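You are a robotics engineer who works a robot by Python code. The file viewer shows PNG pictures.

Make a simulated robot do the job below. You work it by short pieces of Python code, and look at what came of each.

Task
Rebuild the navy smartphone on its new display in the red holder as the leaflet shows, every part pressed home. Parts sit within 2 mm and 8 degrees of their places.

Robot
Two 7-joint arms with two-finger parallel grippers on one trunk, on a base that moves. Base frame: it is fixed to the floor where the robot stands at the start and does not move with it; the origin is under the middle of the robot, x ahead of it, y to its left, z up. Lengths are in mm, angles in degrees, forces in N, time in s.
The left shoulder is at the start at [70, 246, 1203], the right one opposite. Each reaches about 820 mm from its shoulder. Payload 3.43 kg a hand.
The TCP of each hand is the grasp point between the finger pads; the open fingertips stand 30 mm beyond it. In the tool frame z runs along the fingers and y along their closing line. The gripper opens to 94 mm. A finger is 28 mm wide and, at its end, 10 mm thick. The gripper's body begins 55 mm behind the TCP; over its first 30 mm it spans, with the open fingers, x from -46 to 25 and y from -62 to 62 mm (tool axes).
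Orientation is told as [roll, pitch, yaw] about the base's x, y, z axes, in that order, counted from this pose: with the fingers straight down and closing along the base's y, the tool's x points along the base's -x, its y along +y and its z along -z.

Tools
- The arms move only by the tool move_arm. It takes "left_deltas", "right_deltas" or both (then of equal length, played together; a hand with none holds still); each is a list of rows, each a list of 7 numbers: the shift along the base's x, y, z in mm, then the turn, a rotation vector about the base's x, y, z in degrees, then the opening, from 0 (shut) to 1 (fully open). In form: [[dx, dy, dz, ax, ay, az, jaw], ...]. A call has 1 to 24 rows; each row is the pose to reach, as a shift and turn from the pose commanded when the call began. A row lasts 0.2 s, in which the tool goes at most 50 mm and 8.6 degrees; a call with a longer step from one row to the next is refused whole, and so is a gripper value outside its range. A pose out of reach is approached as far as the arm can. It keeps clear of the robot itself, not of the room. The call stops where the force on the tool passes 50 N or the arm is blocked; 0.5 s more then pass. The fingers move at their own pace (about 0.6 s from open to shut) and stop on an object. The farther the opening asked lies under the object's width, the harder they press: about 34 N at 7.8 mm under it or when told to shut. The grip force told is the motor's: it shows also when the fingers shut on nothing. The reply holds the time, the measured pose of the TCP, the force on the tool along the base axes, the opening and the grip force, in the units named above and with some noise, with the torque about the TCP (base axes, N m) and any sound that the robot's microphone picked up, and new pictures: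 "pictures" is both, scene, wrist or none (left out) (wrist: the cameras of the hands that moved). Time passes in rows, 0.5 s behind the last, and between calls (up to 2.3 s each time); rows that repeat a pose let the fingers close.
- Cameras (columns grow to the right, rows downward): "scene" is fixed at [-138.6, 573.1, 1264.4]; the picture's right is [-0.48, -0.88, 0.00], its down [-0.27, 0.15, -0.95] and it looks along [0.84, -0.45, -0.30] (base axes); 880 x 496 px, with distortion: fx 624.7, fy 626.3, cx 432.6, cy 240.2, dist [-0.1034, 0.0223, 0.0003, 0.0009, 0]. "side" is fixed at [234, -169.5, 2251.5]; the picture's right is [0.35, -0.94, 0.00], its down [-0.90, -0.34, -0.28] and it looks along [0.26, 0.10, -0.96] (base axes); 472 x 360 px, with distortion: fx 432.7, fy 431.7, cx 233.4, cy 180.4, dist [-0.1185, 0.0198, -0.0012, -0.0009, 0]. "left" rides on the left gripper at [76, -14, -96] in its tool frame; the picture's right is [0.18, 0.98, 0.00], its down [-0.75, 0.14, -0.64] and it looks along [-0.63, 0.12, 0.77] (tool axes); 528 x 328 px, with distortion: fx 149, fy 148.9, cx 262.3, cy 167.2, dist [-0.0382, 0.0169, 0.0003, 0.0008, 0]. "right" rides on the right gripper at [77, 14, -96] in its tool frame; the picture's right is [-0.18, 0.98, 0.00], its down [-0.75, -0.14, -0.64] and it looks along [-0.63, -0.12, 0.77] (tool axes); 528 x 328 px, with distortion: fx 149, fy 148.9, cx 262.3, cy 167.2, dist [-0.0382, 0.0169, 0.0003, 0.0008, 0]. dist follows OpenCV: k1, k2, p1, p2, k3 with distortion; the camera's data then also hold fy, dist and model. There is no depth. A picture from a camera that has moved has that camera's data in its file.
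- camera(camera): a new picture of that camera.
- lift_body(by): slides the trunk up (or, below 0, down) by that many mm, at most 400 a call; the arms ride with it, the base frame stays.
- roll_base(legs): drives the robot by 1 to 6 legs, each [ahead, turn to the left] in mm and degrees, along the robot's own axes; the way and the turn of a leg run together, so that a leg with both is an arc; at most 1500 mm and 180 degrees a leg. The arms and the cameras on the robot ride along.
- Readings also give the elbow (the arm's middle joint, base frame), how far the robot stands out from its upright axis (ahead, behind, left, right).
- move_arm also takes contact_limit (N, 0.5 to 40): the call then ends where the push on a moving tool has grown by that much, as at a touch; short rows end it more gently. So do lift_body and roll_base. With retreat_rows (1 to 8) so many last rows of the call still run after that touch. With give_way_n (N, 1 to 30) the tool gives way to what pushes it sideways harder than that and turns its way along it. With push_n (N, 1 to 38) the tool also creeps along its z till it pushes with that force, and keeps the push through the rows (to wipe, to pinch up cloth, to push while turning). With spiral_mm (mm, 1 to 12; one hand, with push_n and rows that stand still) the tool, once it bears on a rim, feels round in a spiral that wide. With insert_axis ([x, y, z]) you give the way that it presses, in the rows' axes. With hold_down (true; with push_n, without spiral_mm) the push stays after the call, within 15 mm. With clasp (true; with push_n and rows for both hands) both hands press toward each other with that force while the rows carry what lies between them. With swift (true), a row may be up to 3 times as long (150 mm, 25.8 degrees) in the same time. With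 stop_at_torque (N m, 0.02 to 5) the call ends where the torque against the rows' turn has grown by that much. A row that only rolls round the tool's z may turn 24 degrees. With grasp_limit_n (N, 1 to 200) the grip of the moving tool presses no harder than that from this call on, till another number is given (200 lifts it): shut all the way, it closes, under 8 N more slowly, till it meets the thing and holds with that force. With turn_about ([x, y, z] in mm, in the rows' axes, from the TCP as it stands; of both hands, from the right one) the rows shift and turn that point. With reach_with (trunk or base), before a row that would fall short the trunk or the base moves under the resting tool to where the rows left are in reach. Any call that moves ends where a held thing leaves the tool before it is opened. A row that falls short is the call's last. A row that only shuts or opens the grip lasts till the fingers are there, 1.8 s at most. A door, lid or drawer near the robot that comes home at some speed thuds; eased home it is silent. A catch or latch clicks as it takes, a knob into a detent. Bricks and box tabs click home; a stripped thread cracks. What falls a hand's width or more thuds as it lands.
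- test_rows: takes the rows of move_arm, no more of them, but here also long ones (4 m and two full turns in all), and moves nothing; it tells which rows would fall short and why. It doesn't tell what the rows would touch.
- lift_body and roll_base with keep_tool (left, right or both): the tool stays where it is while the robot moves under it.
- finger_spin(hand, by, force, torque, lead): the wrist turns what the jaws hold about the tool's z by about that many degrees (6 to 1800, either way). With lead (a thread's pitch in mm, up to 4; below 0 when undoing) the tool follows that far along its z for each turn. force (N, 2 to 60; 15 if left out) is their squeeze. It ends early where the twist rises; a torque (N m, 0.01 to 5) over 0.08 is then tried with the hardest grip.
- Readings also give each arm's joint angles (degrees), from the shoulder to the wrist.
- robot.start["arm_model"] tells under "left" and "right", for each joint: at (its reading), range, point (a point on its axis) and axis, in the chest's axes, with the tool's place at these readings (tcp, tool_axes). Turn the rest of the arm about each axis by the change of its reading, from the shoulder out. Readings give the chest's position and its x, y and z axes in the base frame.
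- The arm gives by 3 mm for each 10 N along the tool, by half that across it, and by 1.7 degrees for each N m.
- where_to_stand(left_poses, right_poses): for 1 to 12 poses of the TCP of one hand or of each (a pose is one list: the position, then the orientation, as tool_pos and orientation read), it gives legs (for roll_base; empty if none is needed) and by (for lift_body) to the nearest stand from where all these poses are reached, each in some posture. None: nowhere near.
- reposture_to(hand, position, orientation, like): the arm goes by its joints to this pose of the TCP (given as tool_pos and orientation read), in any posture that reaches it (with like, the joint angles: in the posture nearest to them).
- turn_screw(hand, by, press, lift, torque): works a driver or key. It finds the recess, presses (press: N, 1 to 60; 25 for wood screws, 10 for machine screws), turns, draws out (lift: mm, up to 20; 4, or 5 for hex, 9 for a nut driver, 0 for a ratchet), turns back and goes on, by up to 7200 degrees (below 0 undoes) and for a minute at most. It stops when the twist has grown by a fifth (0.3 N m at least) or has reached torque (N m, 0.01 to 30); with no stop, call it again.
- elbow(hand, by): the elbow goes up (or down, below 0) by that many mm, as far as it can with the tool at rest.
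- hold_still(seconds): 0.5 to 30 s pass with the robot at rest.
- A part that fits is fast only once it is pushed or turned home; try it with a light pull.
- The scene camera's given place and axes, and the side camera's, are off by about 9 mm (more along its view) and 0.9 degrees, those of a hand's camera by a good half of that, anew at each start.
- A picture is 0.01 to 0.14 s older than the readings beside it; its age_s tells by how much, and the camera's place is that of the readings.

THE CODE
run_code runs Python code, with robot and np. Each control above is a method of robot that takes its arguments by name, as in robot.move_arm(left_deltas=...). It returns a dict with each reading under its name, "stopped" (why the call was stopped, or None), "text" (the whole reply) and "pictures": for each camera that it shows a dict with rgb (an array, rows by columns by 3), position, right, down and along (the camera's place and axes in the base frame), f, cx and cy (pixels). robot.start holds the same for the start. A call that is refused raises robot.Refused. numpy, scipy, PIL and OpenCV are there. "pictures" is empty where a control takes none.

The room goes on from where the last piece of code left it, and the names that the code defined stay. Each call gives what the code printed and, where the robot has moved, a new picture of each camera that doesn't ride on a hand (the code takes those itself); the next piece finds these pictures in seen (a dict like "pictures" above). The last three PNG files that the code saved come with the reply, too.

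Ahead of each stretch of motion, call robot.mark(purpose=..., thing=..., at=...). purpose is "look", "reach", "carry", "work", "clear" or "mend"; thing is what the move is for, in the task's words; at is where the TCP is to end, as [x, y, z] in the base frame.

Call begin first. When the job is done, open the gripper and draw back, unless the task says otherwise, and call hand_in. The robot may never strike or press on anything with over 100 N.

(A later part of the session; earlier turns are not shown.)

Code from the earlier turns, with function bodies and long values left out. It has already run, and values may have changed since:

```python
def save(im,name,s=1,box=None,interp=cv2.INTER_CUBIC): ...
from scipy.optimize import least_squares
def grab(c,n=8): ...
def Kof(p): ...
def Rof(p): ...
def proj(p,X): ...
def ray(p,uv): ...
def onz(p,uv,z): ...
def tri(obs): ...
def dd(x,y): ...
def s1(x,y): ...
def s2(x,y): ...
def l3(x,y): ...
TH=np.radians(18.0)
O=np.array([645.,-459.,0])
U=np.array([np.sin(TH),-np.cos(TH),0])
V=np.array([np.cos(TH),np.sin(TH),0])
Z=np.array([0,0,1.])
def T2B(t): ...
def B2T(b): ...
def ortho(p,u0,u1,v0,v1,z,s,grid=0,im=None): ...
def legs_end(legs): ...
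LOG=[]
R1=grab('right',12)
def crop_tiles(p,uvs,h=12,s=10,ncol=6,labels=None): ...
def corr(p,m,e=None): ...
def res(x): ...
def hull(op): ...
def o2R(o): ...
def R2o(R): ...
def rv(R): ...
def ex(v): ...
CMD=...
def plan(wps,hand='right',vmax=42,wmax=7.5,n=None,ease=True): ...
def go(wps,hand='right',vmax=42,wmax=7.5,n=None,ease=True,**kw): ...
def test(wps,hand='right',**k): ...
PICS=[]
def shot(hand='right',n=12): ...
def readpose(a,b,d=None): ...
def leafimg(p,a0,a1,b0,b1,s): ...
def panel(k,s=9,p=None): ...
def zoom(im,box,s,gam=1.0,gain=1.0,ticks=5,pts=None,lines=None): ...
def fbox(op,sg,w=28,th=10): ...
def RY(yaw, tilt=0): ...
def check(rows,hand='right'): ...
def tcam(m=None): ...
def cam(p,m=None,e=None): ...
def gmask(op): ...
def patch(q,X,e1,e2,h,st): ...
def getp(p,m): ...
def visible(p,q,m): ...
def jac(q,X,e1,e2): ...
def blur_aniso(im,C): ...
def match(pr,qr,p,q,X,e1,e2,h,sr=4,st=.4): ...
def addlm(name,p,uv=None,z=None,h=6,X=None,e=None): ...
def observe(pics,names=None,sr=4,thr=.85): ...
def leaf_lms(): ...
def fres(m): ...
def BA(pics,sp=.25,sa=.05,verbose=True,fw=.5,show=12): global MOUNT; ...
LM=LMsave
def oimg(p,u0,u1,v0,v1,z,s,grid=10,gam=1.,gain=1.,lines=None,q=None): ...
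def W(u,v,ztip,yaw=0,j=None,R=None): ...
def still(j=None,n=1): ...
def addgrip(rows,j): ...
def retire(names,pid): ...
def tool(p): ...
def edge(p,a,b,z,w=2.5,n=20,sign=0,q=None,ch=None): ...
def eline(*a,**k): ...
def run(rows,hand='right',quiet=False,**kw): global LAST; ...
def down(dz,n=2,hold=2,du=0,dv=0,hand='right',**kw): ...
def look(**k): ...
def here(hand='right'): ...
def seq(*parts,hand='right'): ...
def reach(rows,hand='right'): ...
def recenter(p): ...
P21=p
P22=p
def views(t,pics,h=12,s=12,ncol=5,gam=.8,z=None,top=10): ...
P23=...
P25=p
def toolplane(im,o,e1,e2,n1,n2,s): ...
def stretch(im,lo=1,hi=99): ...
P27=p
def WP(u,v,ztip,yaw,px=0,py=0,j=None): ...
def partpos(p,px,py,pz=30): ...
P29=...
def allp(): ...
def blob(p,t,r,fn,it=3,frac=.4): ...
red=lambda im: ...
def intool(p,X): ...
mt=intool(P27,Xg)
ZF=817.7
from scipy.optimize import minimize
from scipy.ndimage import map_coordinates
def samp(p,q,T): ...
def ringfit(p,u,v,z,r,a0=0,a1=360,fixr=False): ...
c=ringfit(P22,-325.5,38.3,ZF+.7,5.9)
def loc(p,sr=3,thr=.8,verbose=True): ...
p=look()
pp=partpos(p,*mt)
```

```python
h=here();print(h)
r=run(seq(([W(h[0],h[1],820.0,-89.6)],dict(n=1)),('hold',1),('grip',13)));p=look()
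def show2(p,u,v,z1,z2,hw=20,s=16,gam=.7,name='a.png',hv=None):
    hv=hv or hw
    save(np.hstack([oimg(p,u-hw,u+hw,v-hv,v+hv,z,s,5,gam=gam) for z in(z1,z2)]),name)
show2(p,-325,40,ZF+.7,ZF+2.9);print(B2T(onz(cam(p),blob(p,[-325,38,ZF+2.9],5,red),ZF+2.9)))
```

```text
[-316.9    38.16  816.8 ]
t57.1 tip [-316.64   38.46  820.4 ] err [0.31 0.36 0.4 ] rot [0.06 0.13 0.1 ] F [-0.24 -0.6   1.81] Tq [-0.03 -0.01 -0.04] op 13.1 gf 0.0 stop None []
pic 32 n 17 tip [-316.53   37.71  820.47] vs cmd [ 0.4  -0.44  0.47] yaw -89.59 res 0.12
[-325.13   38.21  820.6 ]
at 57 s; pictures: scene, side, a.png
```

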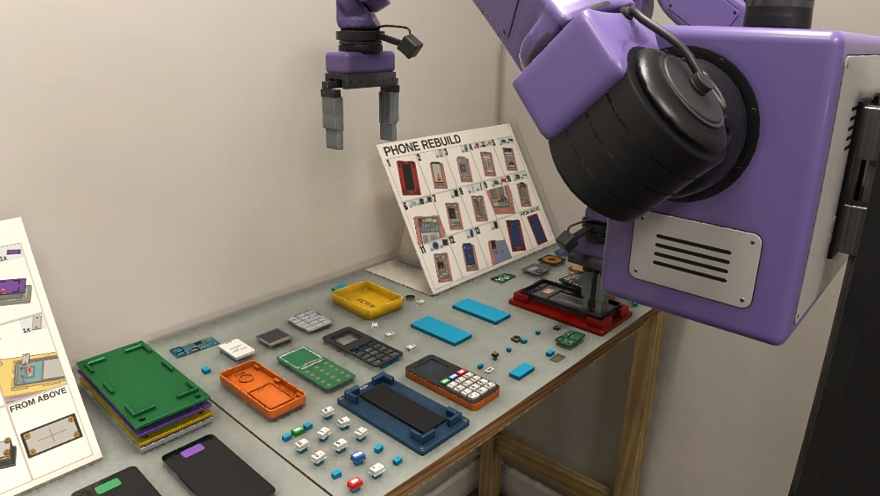

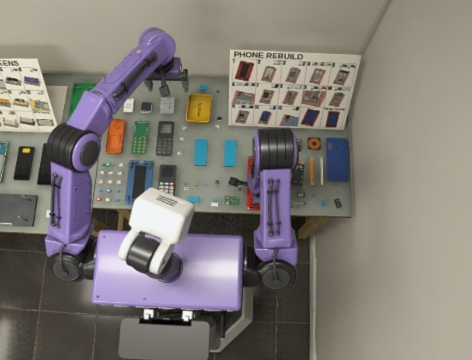

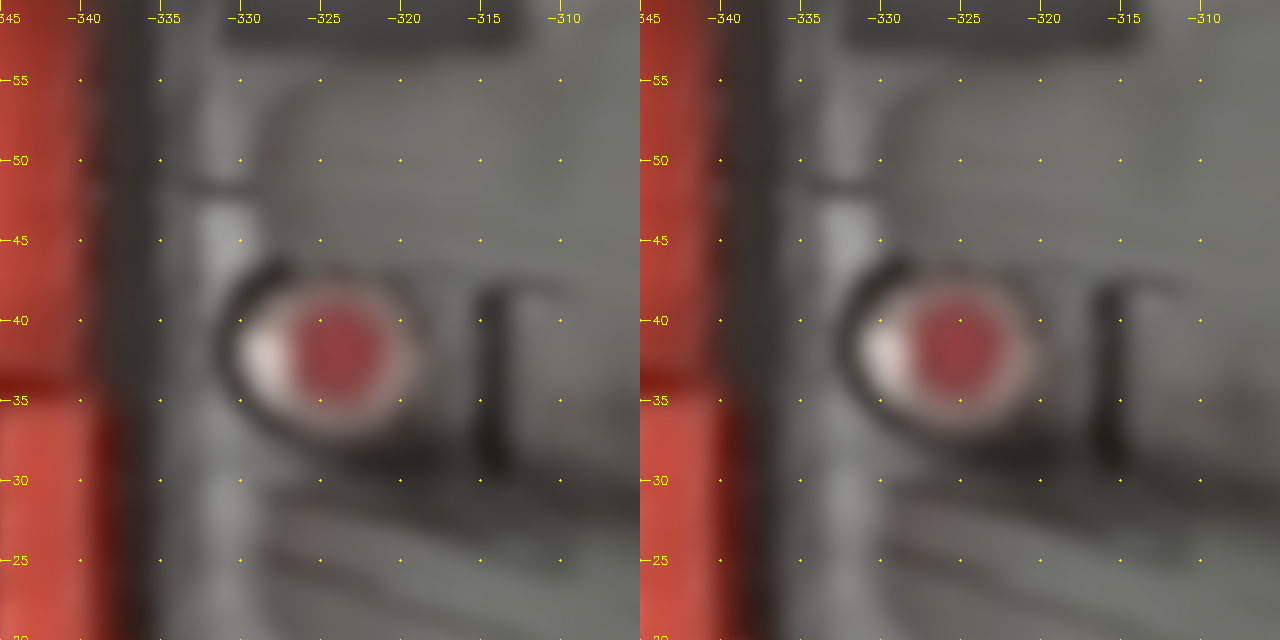

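```python
def RT(yaw,tx=0,ty=0):
    """tx>0: the tool's +x edge of the tips is lowest; ty>0: the +y side is lowest"""
    return RY(yaw)@ex([0,-tx,0])@ex([ty,0,0])
def WR(u,v,z,R,pt=(0,0,30),j=None): return (T2B([u,v,z])-R@np.array(pt,float),R,None if j is None else j/94)
Rp=RT(-89.6,12);print(B2T(O+Rp@[1,0,0]),B2T(O+RT(-89.6,0,10)@[0,1,0]))
pt=(12.5,0,30);h=here()
rows=seq(([W(h[0],h[1],825,-89.6)],dict(n=1)),([WR(-325.5,35.5,824,Rp,pt,0)],dict(n=3)),([WR(-325.5,35.5,817.7,Rp,pt,0)],dict(n=3)),('hold',2))
robot.mark(purpose='work',thing='vibration motor',at=WR(-325.5,35.5,820,Rp,pt)[0].tolist())
r=run(rows,grasp_limit_n=10);p=look();print(partpos(p,*pt))
show2(p,-325,40,ZF+.7,ZF+2.9)
```

```text
[-0.98 -0.01 -0.21] [-0.01  0.98 -0.17]
t60.1 tip [-314.12   36.68  823.51] err [-0.64  1.08  3.26] rot [0.38 0.13 0.1 ] F [ 0.44 -0.25  9.07] Tq [0.   0.04 0.04] op 0.0 gf 23.2 stop None []
pic 33 n 17 tip [-313.19   35.63  823.27] vs cmd [ 0.18 -0.03  2.99] yaw -89.60 res 0.15
[-325.42   35.54  820.71]
at 60 s; pictures: scene, side, a.png
```

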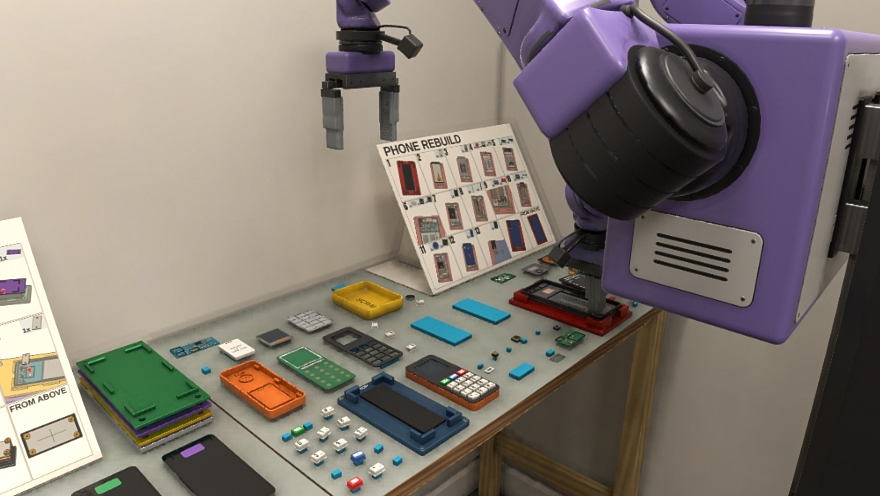

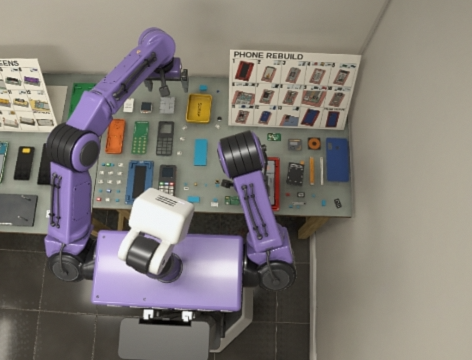

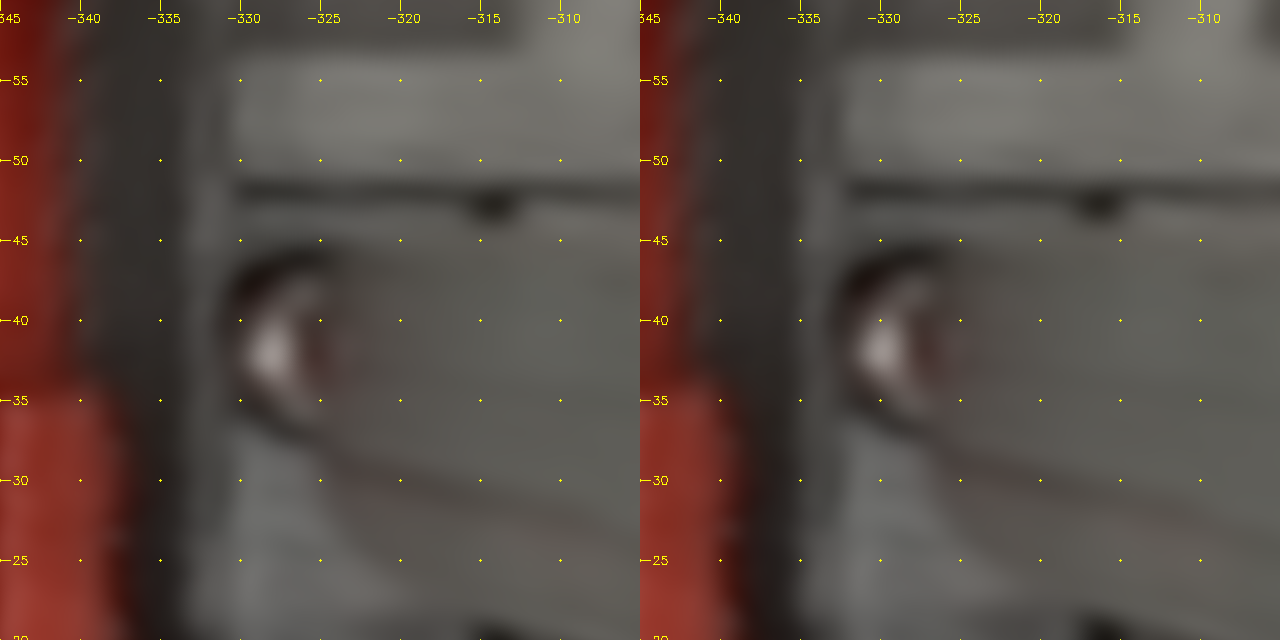

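```python
r=down(3);p=look();print(partpos(p,*pt))
```

```text
t61.0 tip [-314.15   36.62  823.31] err [-0.67  0.99  6.06] rot [0.41 0.03 0.02] F [ 1.59  0.01 18.71] Tq [ 0.02  0.07 -0.03] op 0.0 gf 23.2 stop None []
pic 34 n 17 tip [-313.23   35.62  823.13] vs cmd [ 0.13 -0.09  5.85] yaw -89.65 res 0.14
[-325.46   35.55  820.57]
at 61 s; pictures: scene, side
```

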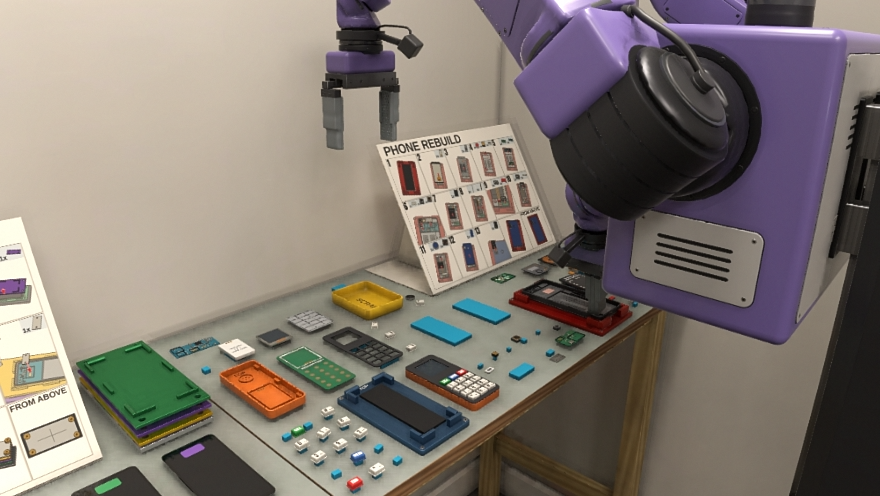

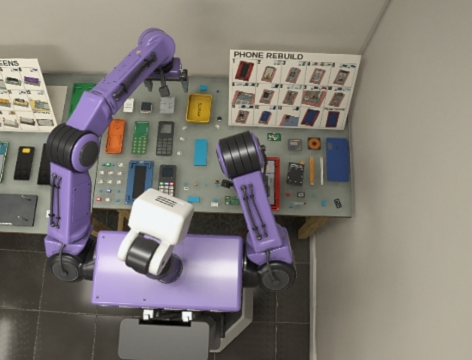

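```python
robot.mark(purpose='clear',thing='vibration motor',at=WR(-322,36,838,Rp,pt)[0].tolist())
r=go([WR(-325.5,35.5,826,Rp,pt),WR(-318,36,836,RT(-85,6),pt,14)],n=3);p=look();P35=p
show2(p,-325,40,ZF+.7,ZF+2.9)
o=[(cam(q),blob(q,[-325.2,38,820.6],5,red)) for q in(PICS[32],P35)]
print([B2T(onz(a,b,820.6)) for a,b in o],B2T(tri(o)[0]))
print([ (l['r']['time_s'],[x for x in l['r']['text'].split('\n') if 'heard' in x]) for l in LOG if 'heard' in l['r']['text']])
```

```text
t62.3 tip [-306.47   38.84  838.06] err [-0.8   1.73  0.76] rot [ 0.13 -0.05 -0.39] F [-0.41  0.03 -0.6 ] Tq [ 0.03  0.02 -0.02] op 13.9 gf 0.0 stop None []
pic 35 n 19 tip [-306.14   36.96  837.98] vs cmd [-0.51 -0.15  0.68] yaw -85.32 res 0.13
[array([-325.13,   38.21,  820.6 ]), array([-325.06,   38.23,  820.6 ])] [-325.29   38.25  820.93]
[(41.6, ['heard: snap'])]
at 62 s; pictures: scene, side, a.png
```

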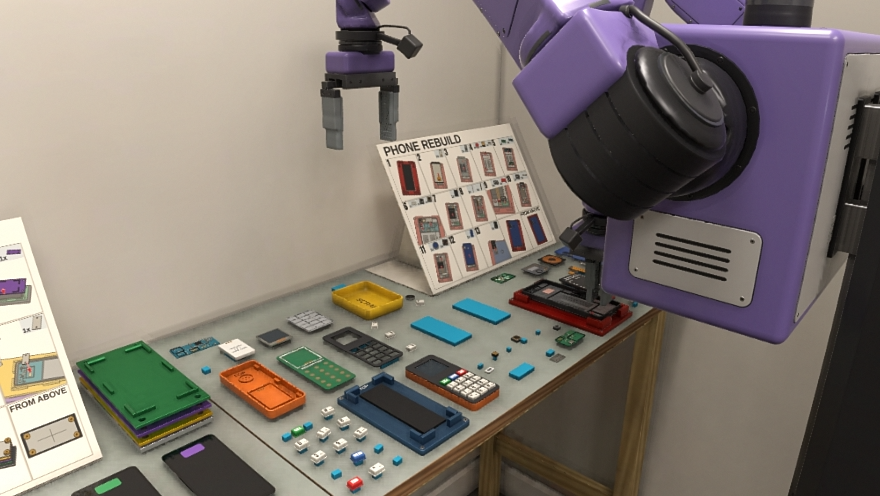

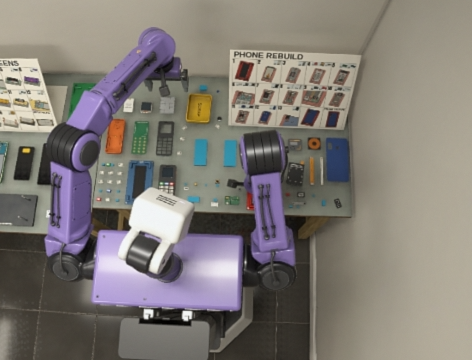

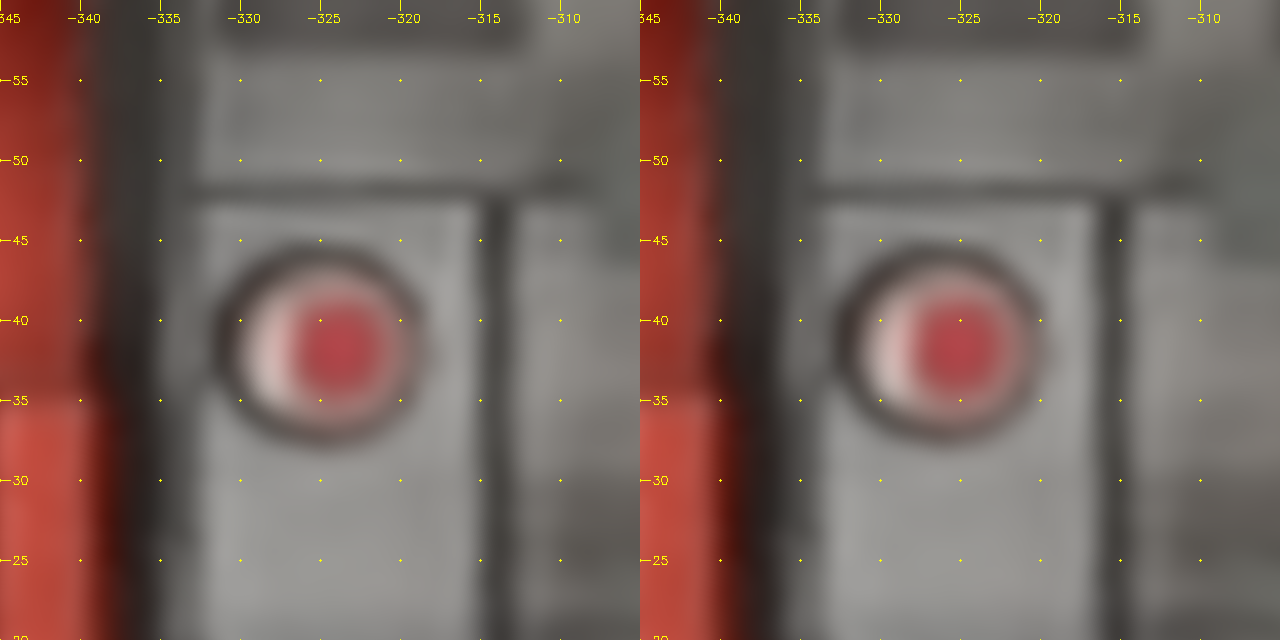

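```python
save(np.vstack([oimg(p,-335,-275,158,184,ZF+dz,20,5,gam=.8) for p,dz in[(P29,0),(P35,0),(P22,0)]]),'a.png')
save(np.hstack([oimg(P23,-585,-550,55,90,802.5,20,5,gam=1.2),oimg(P25,-585,-550,55,90,802.5,20,5,gam=1.2)]),'b.png')
for p in(P29,P35,P22): d=B2T(cam(p)['position'])-[-305,170,ZF];print(d/d[2])
dark=lambda im:-im.mean(2)
o=[(cam(q),blob(q,[-316.6,170,ZF],2.8,dark)) for q in(P29,P35,P22,P21,PICS[32],PICS[34])]
X,e=tri(o);print('hole',B2T(X),e)
o=[(cam(q),blob(q,[-566.8,67,802.5],4,dark)) for q in(R1,P23,P25,P27)]
X,e=tri(o);print('ear',B2T(X),e)
```

```text
[-0.71 -0.83  1.  ]
[-0.72 -0.89  1.  ]
[-0.08 -1.24  1.  ]
hole [-315.63  169.88  817.41] [array([ 0.4, -0.1]), array([-0.2,  0. ]), array([-0.1,  0.2]), array([0.1, 0.1]), array([-0.3, -0.1]), array([-0.4, -0. ])]
ear [-566.96   67.24  802.  ] [array([ 0., -0.]), array([ 0.1, -0. ]), array([0., 0.]), array([-0.1,  0. ])]
at 62 s; pictures: a.png, b.png
```

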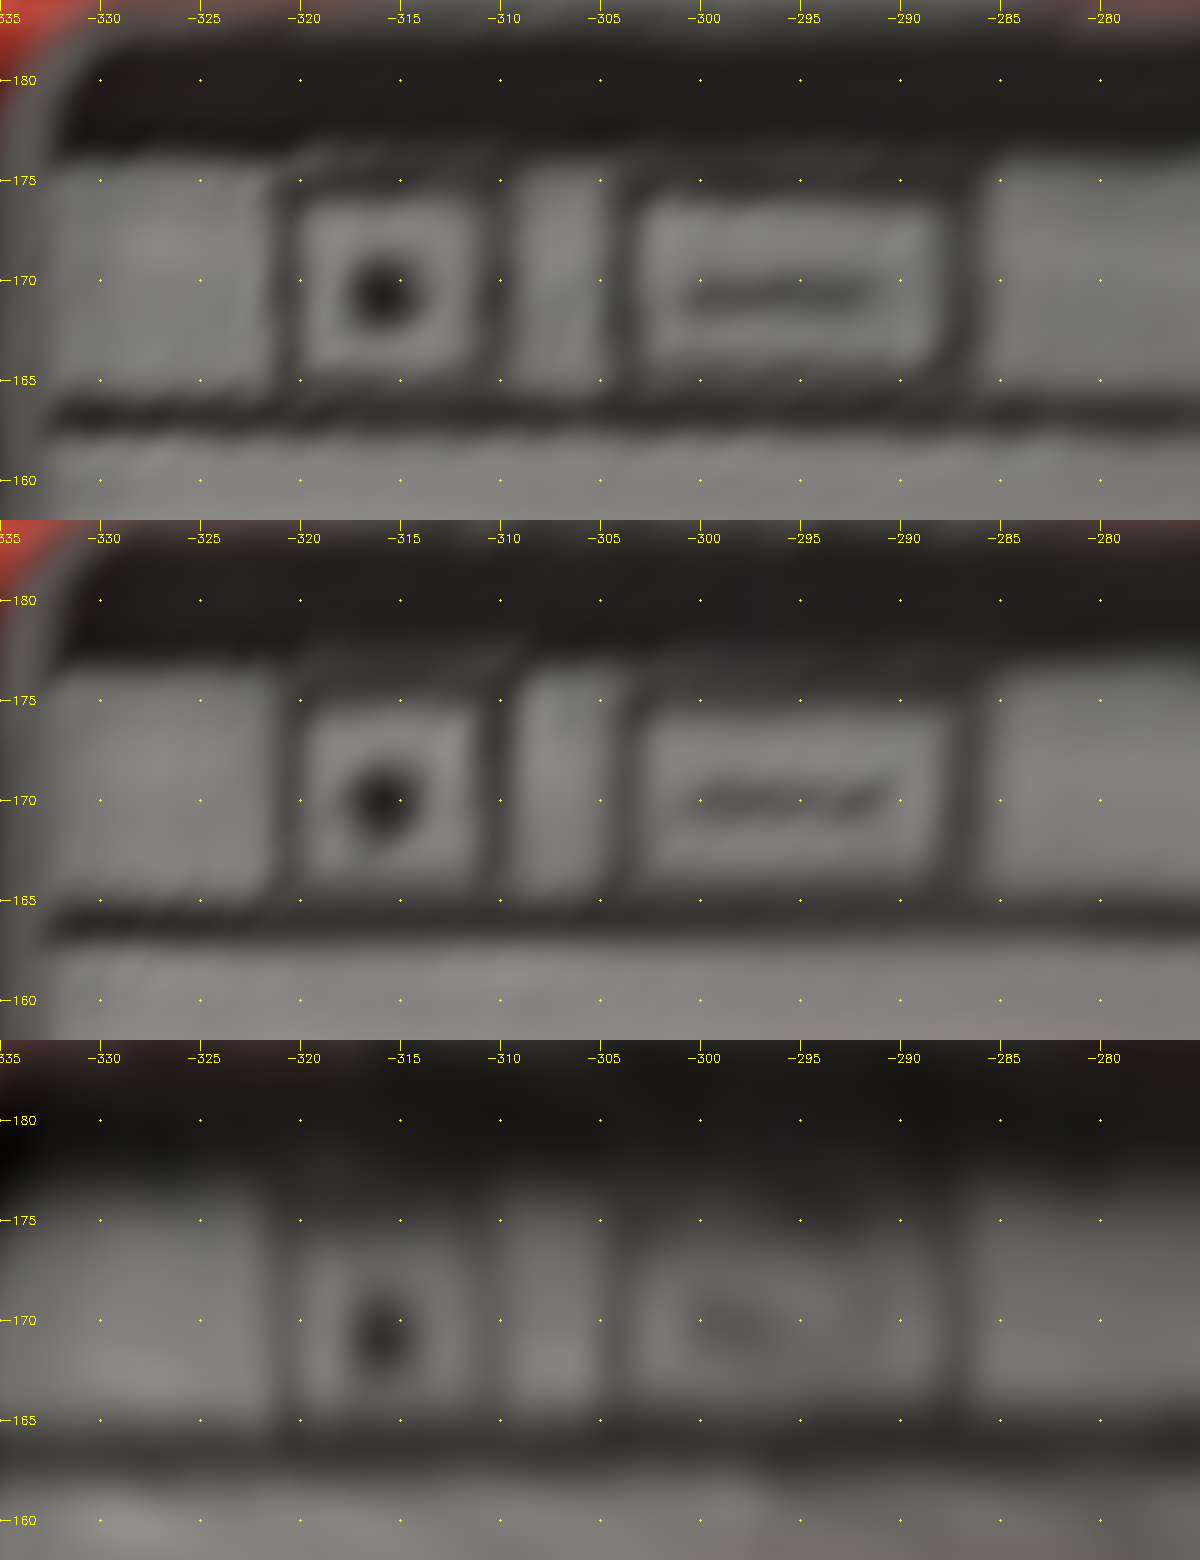

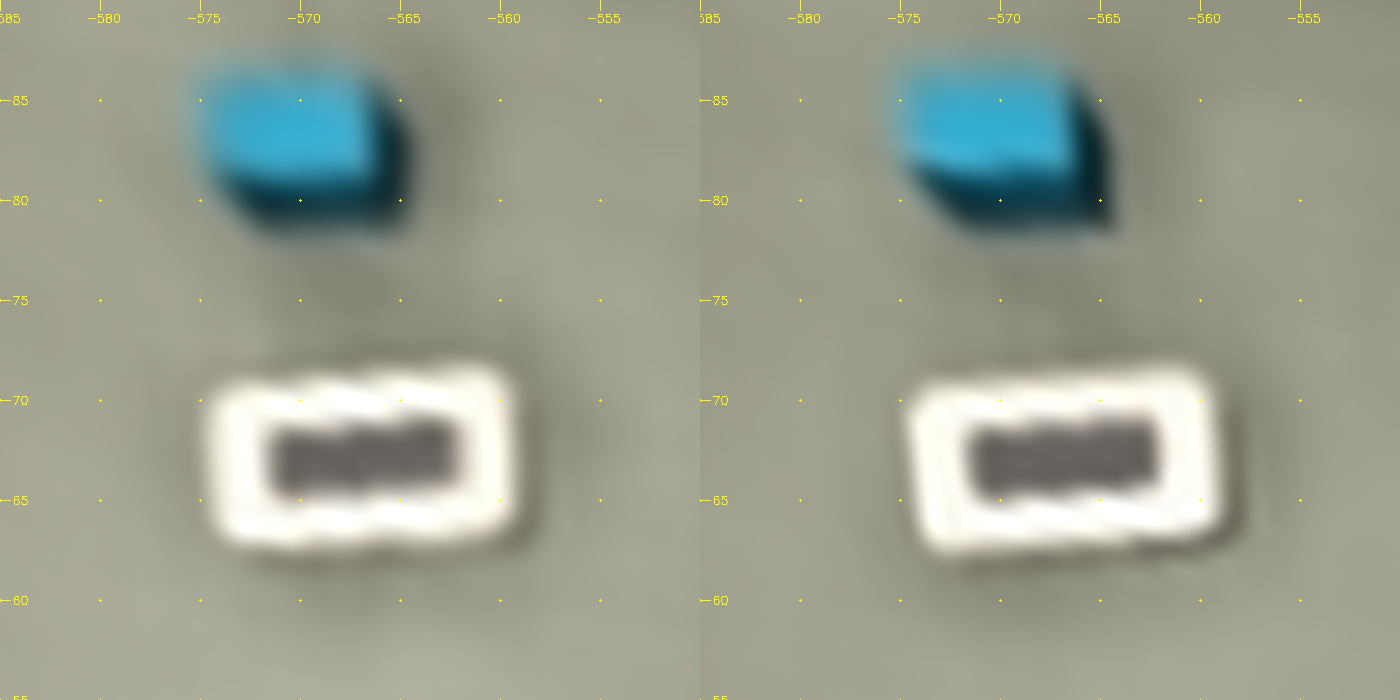

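```python
LM['Fring']['t1']=28
w=WP(-566.9,67.2,807,3.7,-9,0,21)
rows=plan([WP(-370,50,842,-60,0,0,21),WP(-545,60,825,0,0,0,21),w])
if reach(rows):
    robot.mark(purpose='reach',thing='earpiece',at=w[0].tolist())
    r=run(rows);print(r['right_joint angles']);p=look();P36=p
    print(partpos(p,-9,0),B2T(onz(cam(p),blob(p,[-566.9,67.2,802.1],4,dark),802.1)))
    save(oimg(p,-600,-515,30,100,802.2,14,5,gam=.9),'a.png')
```

```text
14 every row is in reach
t65.6 tip [-566.5    59.65  806.8 ] err [-0.39  1.42 -0.2 ] rot [-0.37 -0.15  0.  ] F [-0.37 -0.83  0.6 ] Tq [-0.01 -0.01 -0.02] op 20.9 gf 0.1 stop None []
[112.8, -9.4, 41.2, 105.2, -61.7, -42.0, 102.7]
pic 36 n 17 tip [-567.67   58.67  806.33] vs cmd [-1.53  0.49 -0.67] yaw 3.67 res 0.15
[-568.25   67.66  806.32] [-567.07   67.24  802.1 ]
at 66 s; pictures: scene, side, a.png
```

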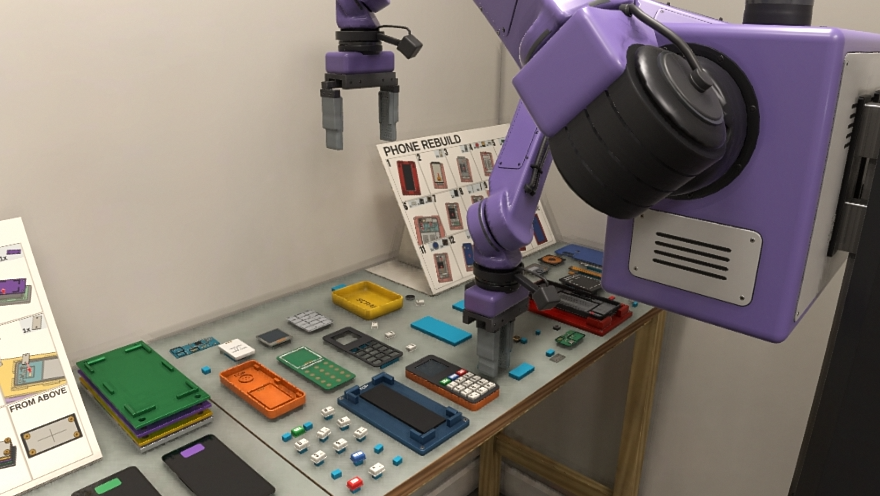

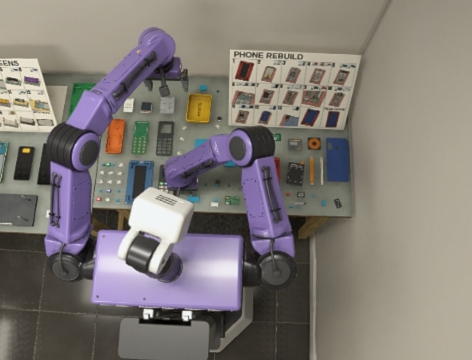

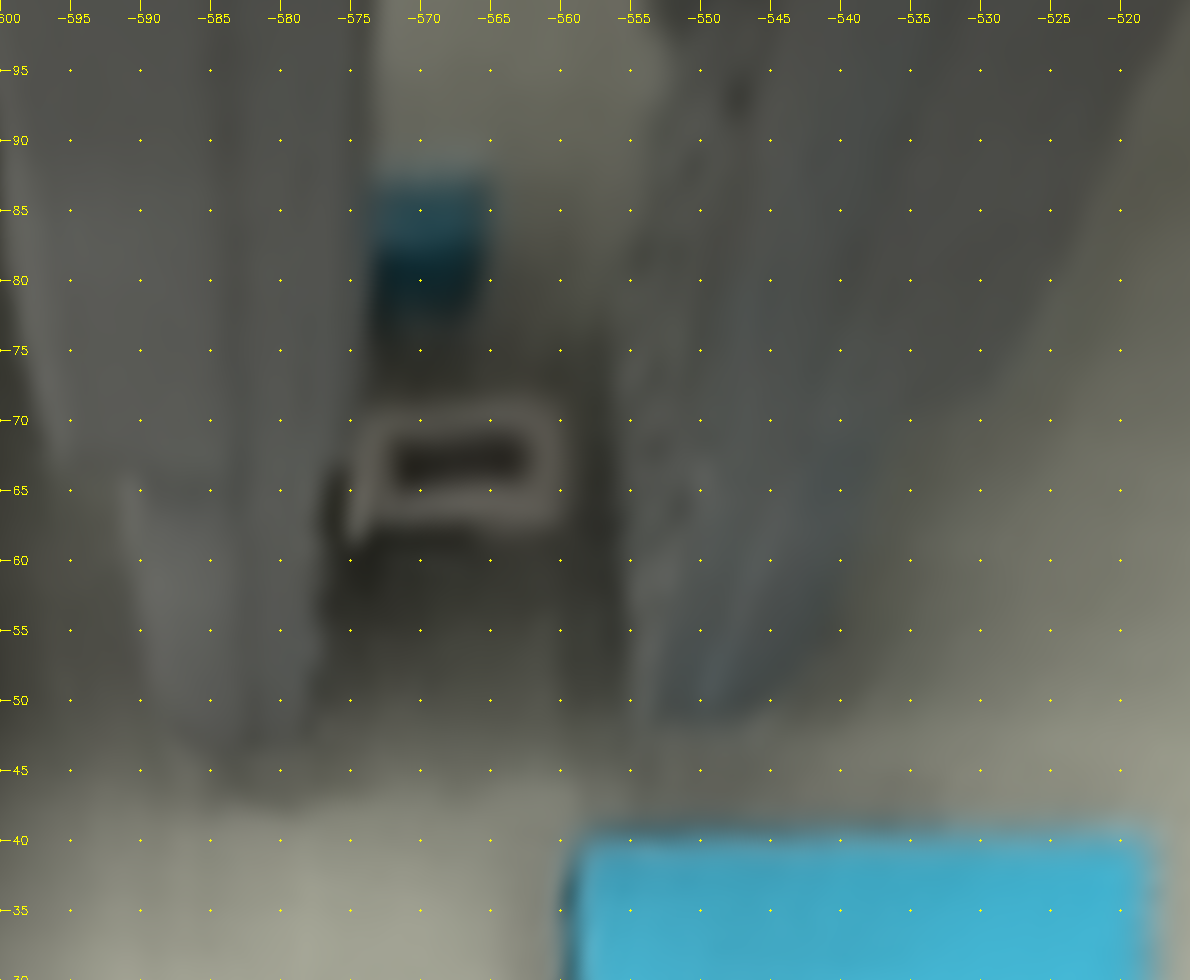

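```python
r=down(6.3,du=1.1,dv=-.4,hold=1);p=look();pp=partpos(p,-9,0);print(pp)
if 799.6<pp[2]<800.5:
    r=run(seq(('grip',0)),grasp_limit_n=6);p=look();Pg=p
    Xg=onz(cam(p),blob(p,[-566.9,67.2,802.1],4,dark),802.1);et=intool(p,Xg);print(B2T(Xg),et)
save(oimg(p,-590,-545,45,90,802.2,18,5,gam=.6),'a.png')
```

```text
t66.4 tip [-564.24   59.37  801.9 ] err [0.82 1.49 1.2 ] rot [-0.24 -0.2  -0.1 ] F [ 0.29 -0.09  0.  ] Tq [-0.   -0.01  0.  ] op 20.9 gf 0.0 stop None []
pic 37 n 15 tip [-565.88   58.73  801.05] vs cmd [-0.74  0.86  0.35] yaw 3.57 res 0.11
[-566.44   67.71  801.07]
at 66 s; pictures: scene, side, a.png
```

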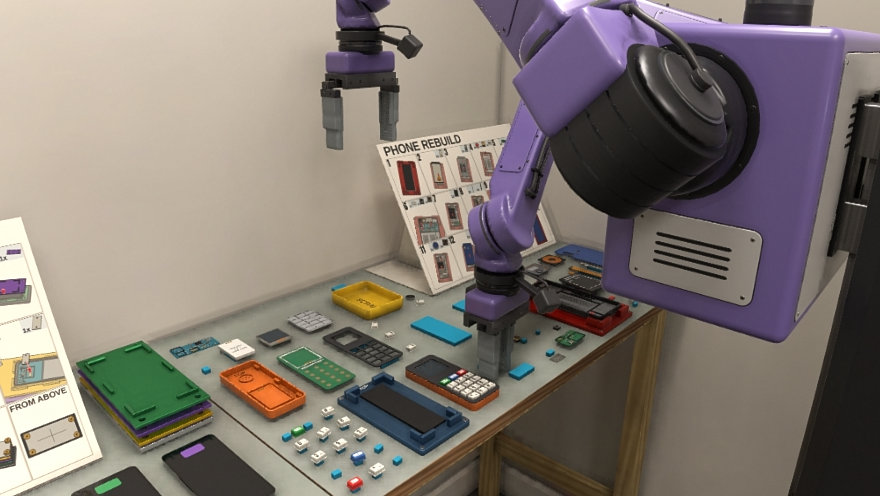

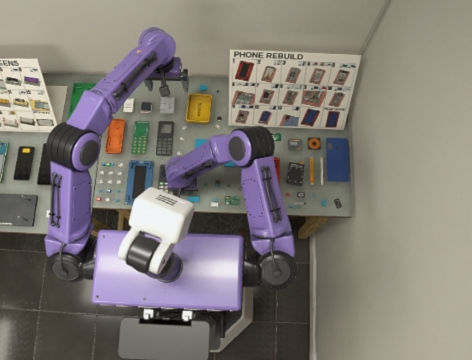

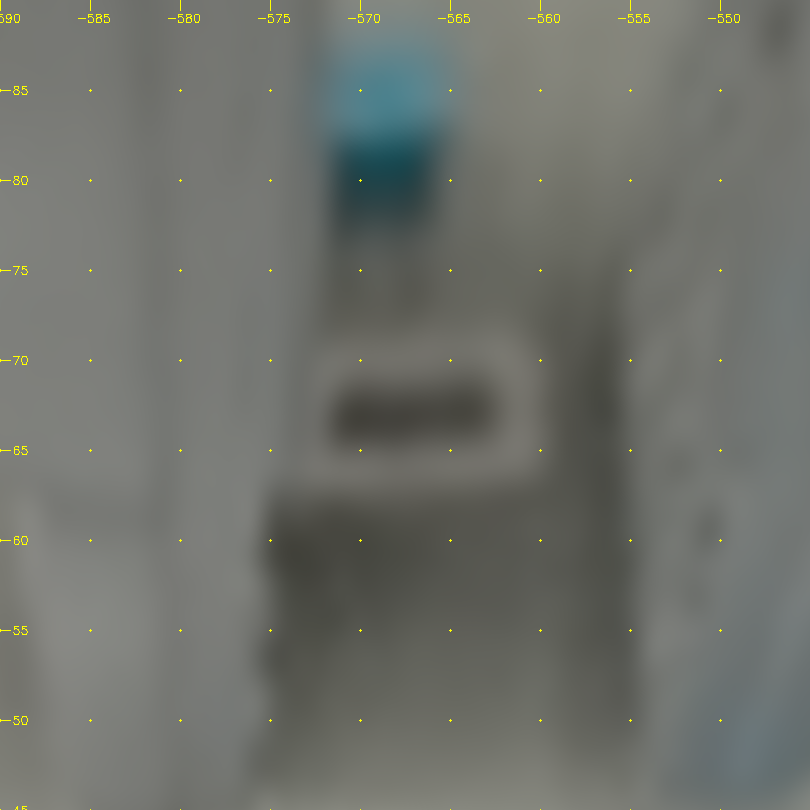

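```python
def nudge(du=0,dv=0,dz=0,j=None,hand='right'):
    c=CMD[hand];return (c['p']+U*du+V*dv+Z*dz,c['R'],None if j is None else j/94)
r=run(seq(([nudge(-.4,-.8,-1.1)],dict(n=1)),('hold',1),('grip',0)),grasp_limit_n=6);p=look();Pg=p
Xg=onz(cam(p),blob(p,[-566.9,67.2,802.1],4,dark),802.1);et=intool(p,Xg);print(B2T(Xg),et)
save(oimg(p,-590,-545,45,90,802.2,18,5,gam=.6),'a.png')
```

```text
t67.5 tip [-564.87   59.05  800.8 ] err [0.59 1.97 1.2 ] rot [-0.24 -0.2  -0.1 ] F [-0.15  0.04  0.19] Tq [-0.   -0.01 -0.01] op 14.4 gf 8.5 stop None []
pic 38 n 15 tip [-565.87   57.86  799.6 ] vs cmd [-0.35  0.8   0.  ] yaw 3.60 res 0.12
[-564.18   67.18  802.1 ] [-9.19 -2.28 27.52]
at 68 s; pictures: scene, side, a.png
```

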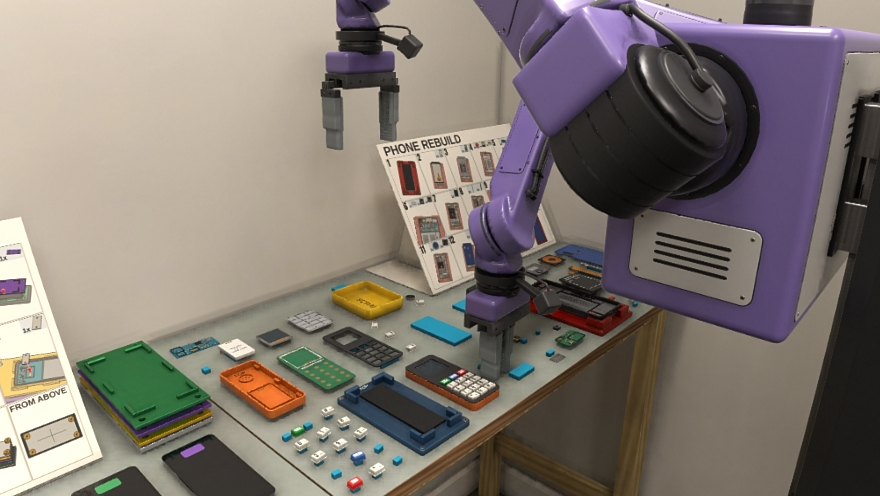

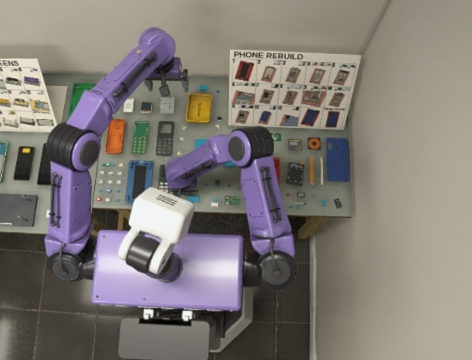

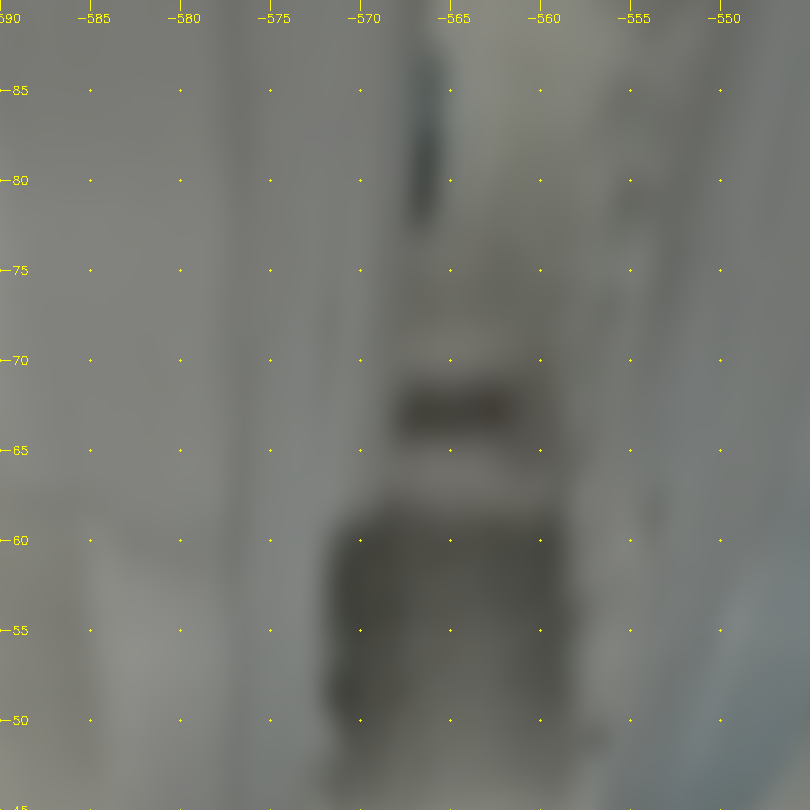

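```python
retire(['earT'],36);et=np.array([-9.3,-.2,27.7])
w=WP(-295.7,169.2,827.5,.4,*et[:2])
rows=seq(([nudge(dz=14)],dict(n=1)),([WP(-520,80,830,3,*et[:2]),WP(-350,155,840,.4,*et[:2]),w],{}))
if reach(rows):
    robot.mark(purpose='carry',thing='earpiece',at=w[0].tolist())
    r=run(rows);print(r['right_joint angles']);p=look();P39=p;pp=partpos(p,*et);print(pp,p['used'])
    show2(p,-300,160,ZF,pp[2],30,12,gam=.6)
```

```text
9 every row is in reach
t69.9 tip [-295.26  159.04  827.8 ] err [ 0.53 -0.86  0.3 ] rot [-0.09 -0.03  0.2 ] F [ 1.33 -0.12  0.5 ] Tq [-0.01  0.03  0.02] op 14.3 gf 7.6 stop None []
[120.6, 34.8, 23.3, 109.9, -63.3, -45.3, 64.0]
pic 39 n 14 tip [-294.61  158.84  827.89] vs cmd [ 1.19 -1.06  0.39] yaw 0.62 res 0.17
[-294.52  168.14  830.19] ['cam2', 'cam1', 'lsp', 'cap', 'blk1', 'blk2', 'cam1b', 'FtA', 'FtB', 'FtBb', 'FtT', 'FtAt', 'FtBt', 'cam2b']
at 70 s; pictures: scene, side, a.png
```

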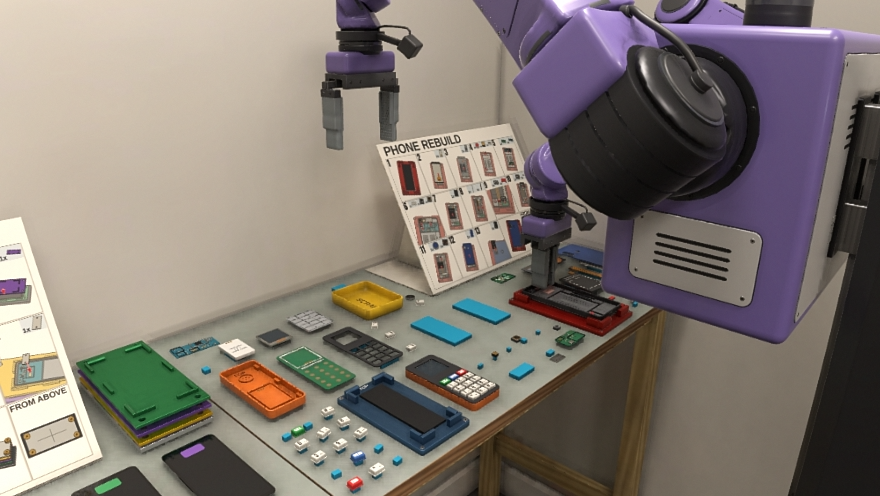

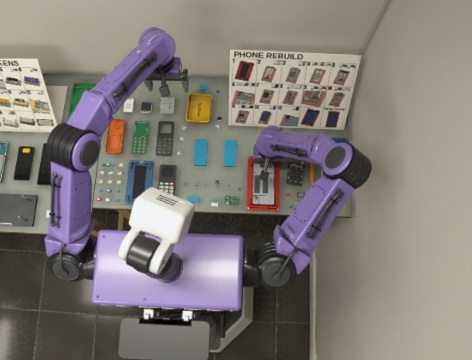

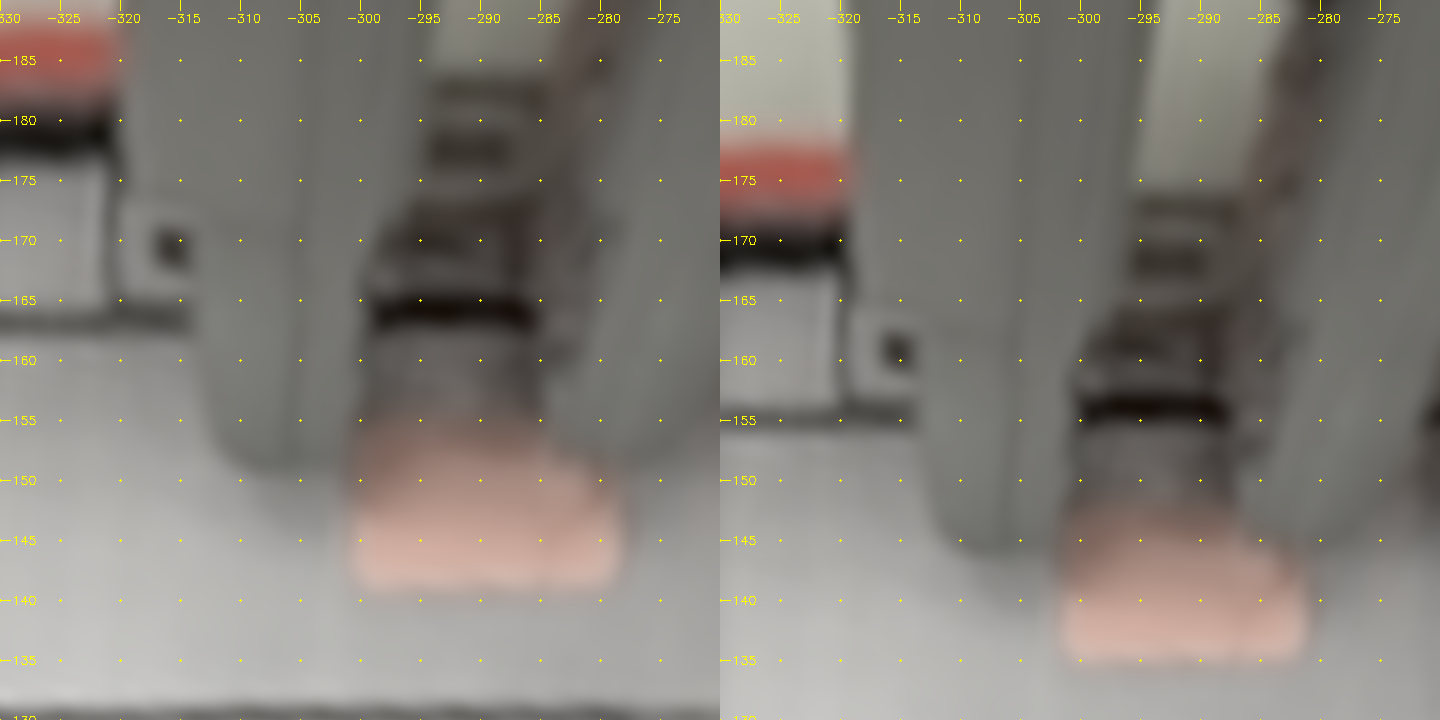

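```python
def BA2(pics=None,show=3):
    """poses and landmarks only; mount frozen"""
    pics=pics or allp();names=[n for n in LM if len(LM[n]['obs'])>=2 and not n.startswith('lf')];ni=len(pics);idx={id(p):i for i,p in enumerate(pics)}
    names+=[n for n in LM if n.startswith('lf') and len(LM[n]['obs'])>=2]
    ob=[(idx[i],k,uv) for k,n in enumerate(names) for i,(p,uv) in LM[n]['obs'].items() if i in idx]
    I=np.array([o[0] for o in ob]);K=np.array([o[1] for o in ob]);UV=np.array([o[2] for o in ob])
    E=np.array([p.get('e',np.zeros(6)) for p in pics]);X=np.array([LM[n]['X'] for n in names]);X0=X.copy()
    sX=np.array([[15,15,LM[n].get('sz',15)] for n in names],float)
    for k,n in enumerate(names):
        if 'z0' in LM[n]: X0[k,2]=LM[n]['z0']
    sE=np.array([[p.get('sig',.42)]*3+[.06]*3 for p in pics]);N=6*ni+3*len(names)
    for it in range(6):
        H=np.zeros((N,N));g=np.zeros(N);med={}
        for i,p in enumerate(pics):
            m=I==i
            if not m.any(): continue
            k=K[m];q=cam(p,None,E[i]);r0=proj(q,X[k]);Jp=np.stack([(proj(cam(p,None,E[i]+1e-3*d),X[k])-r0)/1e-3 for d in np.eye(6)],-1)
            Jx=np.stack([(proj(q,X[k]+1e-3*d)-r0)/1e-3 for d in np.eye(3)],-1);rr=r0-UV[m];med[i]=np.median(abs(rr))
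            w=1/.2**2/(1+(np.linalg.norm(rr,axis=1)/.3)**2)
            for a in range(len(k)):
                J=np.c_[Jp[a],Jx[a]];ix=np.r_[6*i:6*i+6,6*ni+3*k[a]:6*ni+3*k[a]+3]
                H[np.ix_(ix,ix)]+=w[a]*J.T@J;g[ix]+=w[a]*J.T@rr[a]
        s=np.r_[sE.ravel(),sX.ravel()];H+=np.diag(1/s**2);g+=np.r_[E.ravel(),(X-X0).ravel()]/s**2
        d=-np.linalg.solve(H,g);E+=d[:6*ni].reshape(-1,6);X+=d[6*ni:].reshape(-1,3)
    for i,p in enumerate(pics): p['e']=E[i].copy()
    for k,n in enumerate(names): LM[n]['X']=X[k].copy()
    for i in range(max(0,ni-show),ni): print(' BA',pics[i].get('id'),(I==i).sum(),'med %.2f'%med.get(i,-1),B2T(O+E[i,:3]),E[i,3:],partpos(pics[i],0,0))
for n in['Fpink','FtA','FtB','FtAb','FtBb','FtT','FtAt','FtBt','Fhole']: LM[n]['z0']=ZF;LM[n]['sz']=.3
BA2(show=5)
for n in p['used']: print(n,B2T(LM[n]['X']),proj(cam(p),LM[n]['X'])-LM[n]['obs'][id(p)][1])
pp=partpos(p,*et);print(pp);print(B2T(onz(cam(p),blob(p,[-316,169.3,ZF],2.6,dark),ZF)))
```

```text
BA 35 19 med 0.07 [-0.08 -0.79  0.14] [-0.03 -0.04  0.02] [-306.1    37.08  837.95]
 BA 36 17 med 0.08 [-0.68 -0.21 -0.45] [-0.    0.09  0.01] [-567.06   58.89  806.46]
 BA 37 15 med 0.06 [-0.44  0.39  0.13] [ 0.02  0.02 -0.01] [-565.36   59.06  801.15]
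 BA 38 15 med 0.06 [-0.2   0.24 -0.28] [ 0.06  0.06 -0.02] [-565.43   58.11  799.71]
 BA 39 14 med 0.06 [ 0.61 -0.29  0.55] [ 0.    0.02 -0.02] [-294.72  159.04  828.05]
cam2 [-379.82   70.32  805.52] [-0.12  0.21]
cam1 [-458.29   94.84  805.1 ] [-0.05  0.03]
lsp [-169.64   58.53  811.68] [0.06 0.04]
cap [-213.93   58.92  806.85] [-0.12  0.1 ]
blk1 [-420.29   83.21  802.91] [0.1  0.01]
blk2 [-124.65   59.02  804.54] [-0.06 -0.03]
cam1b [-460.39   95.81  805.23] [0.21 0.  ]
FtA [-321.59   91.26  817.64] [-0.05 -0.04]
FtB [-293.75   91.26  817.63] [-0.02  0.02]
FtBb [-293.64   57.69  817.52] [ 0.02 -0.1 ]
FtT [-306.65  118.92  817.84] [-0.01 -0.2 ]
FtAt [-314.66  119.01  817.95] [-0.06 -0.3 ]
FtBt [-286.75  119.3   817.64] [-0.05 -0.02]
cam2b [-381.22   71.03  805.52] [-0.07  0.4 ]
[-294.63  168.34  830.35]
[-315.65  169.56  817.7 ]
at 70 s; pictures: none, as the robot has not moved
```

```python
r=down(6.6,du=-.9,dv=1.0,hold=1);p=look();pp=partpos(p,*et);print(pp,B2T(onz(cam(p),blob(p,[-316,169.3,ZF],2.6,dark),ZF)))
show2(p,-300,165,ZF,pp[2],25,14,gam=.6)
```

```text
t70.6 tip [-296.44  160.58  821.1 ] err [ 0.25 -0.32  0.2 ] rot [-0.09 -0.03 -0.2 ] F [-0.86  0.59  0.4 ] Tq [0.02 0.02 0.01] op 14.3 gf 8.6 stop None []
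pic 40 n 11 tip [-296.45  160.93  821.69] vs cmd [0.23 0.04 0.79] yaw 0.12 res 0.09
[-296.28  170.23  823.99] [-316.17  169.27  817.7 ]
at 71 s; pictures: scene, side, a.png
```

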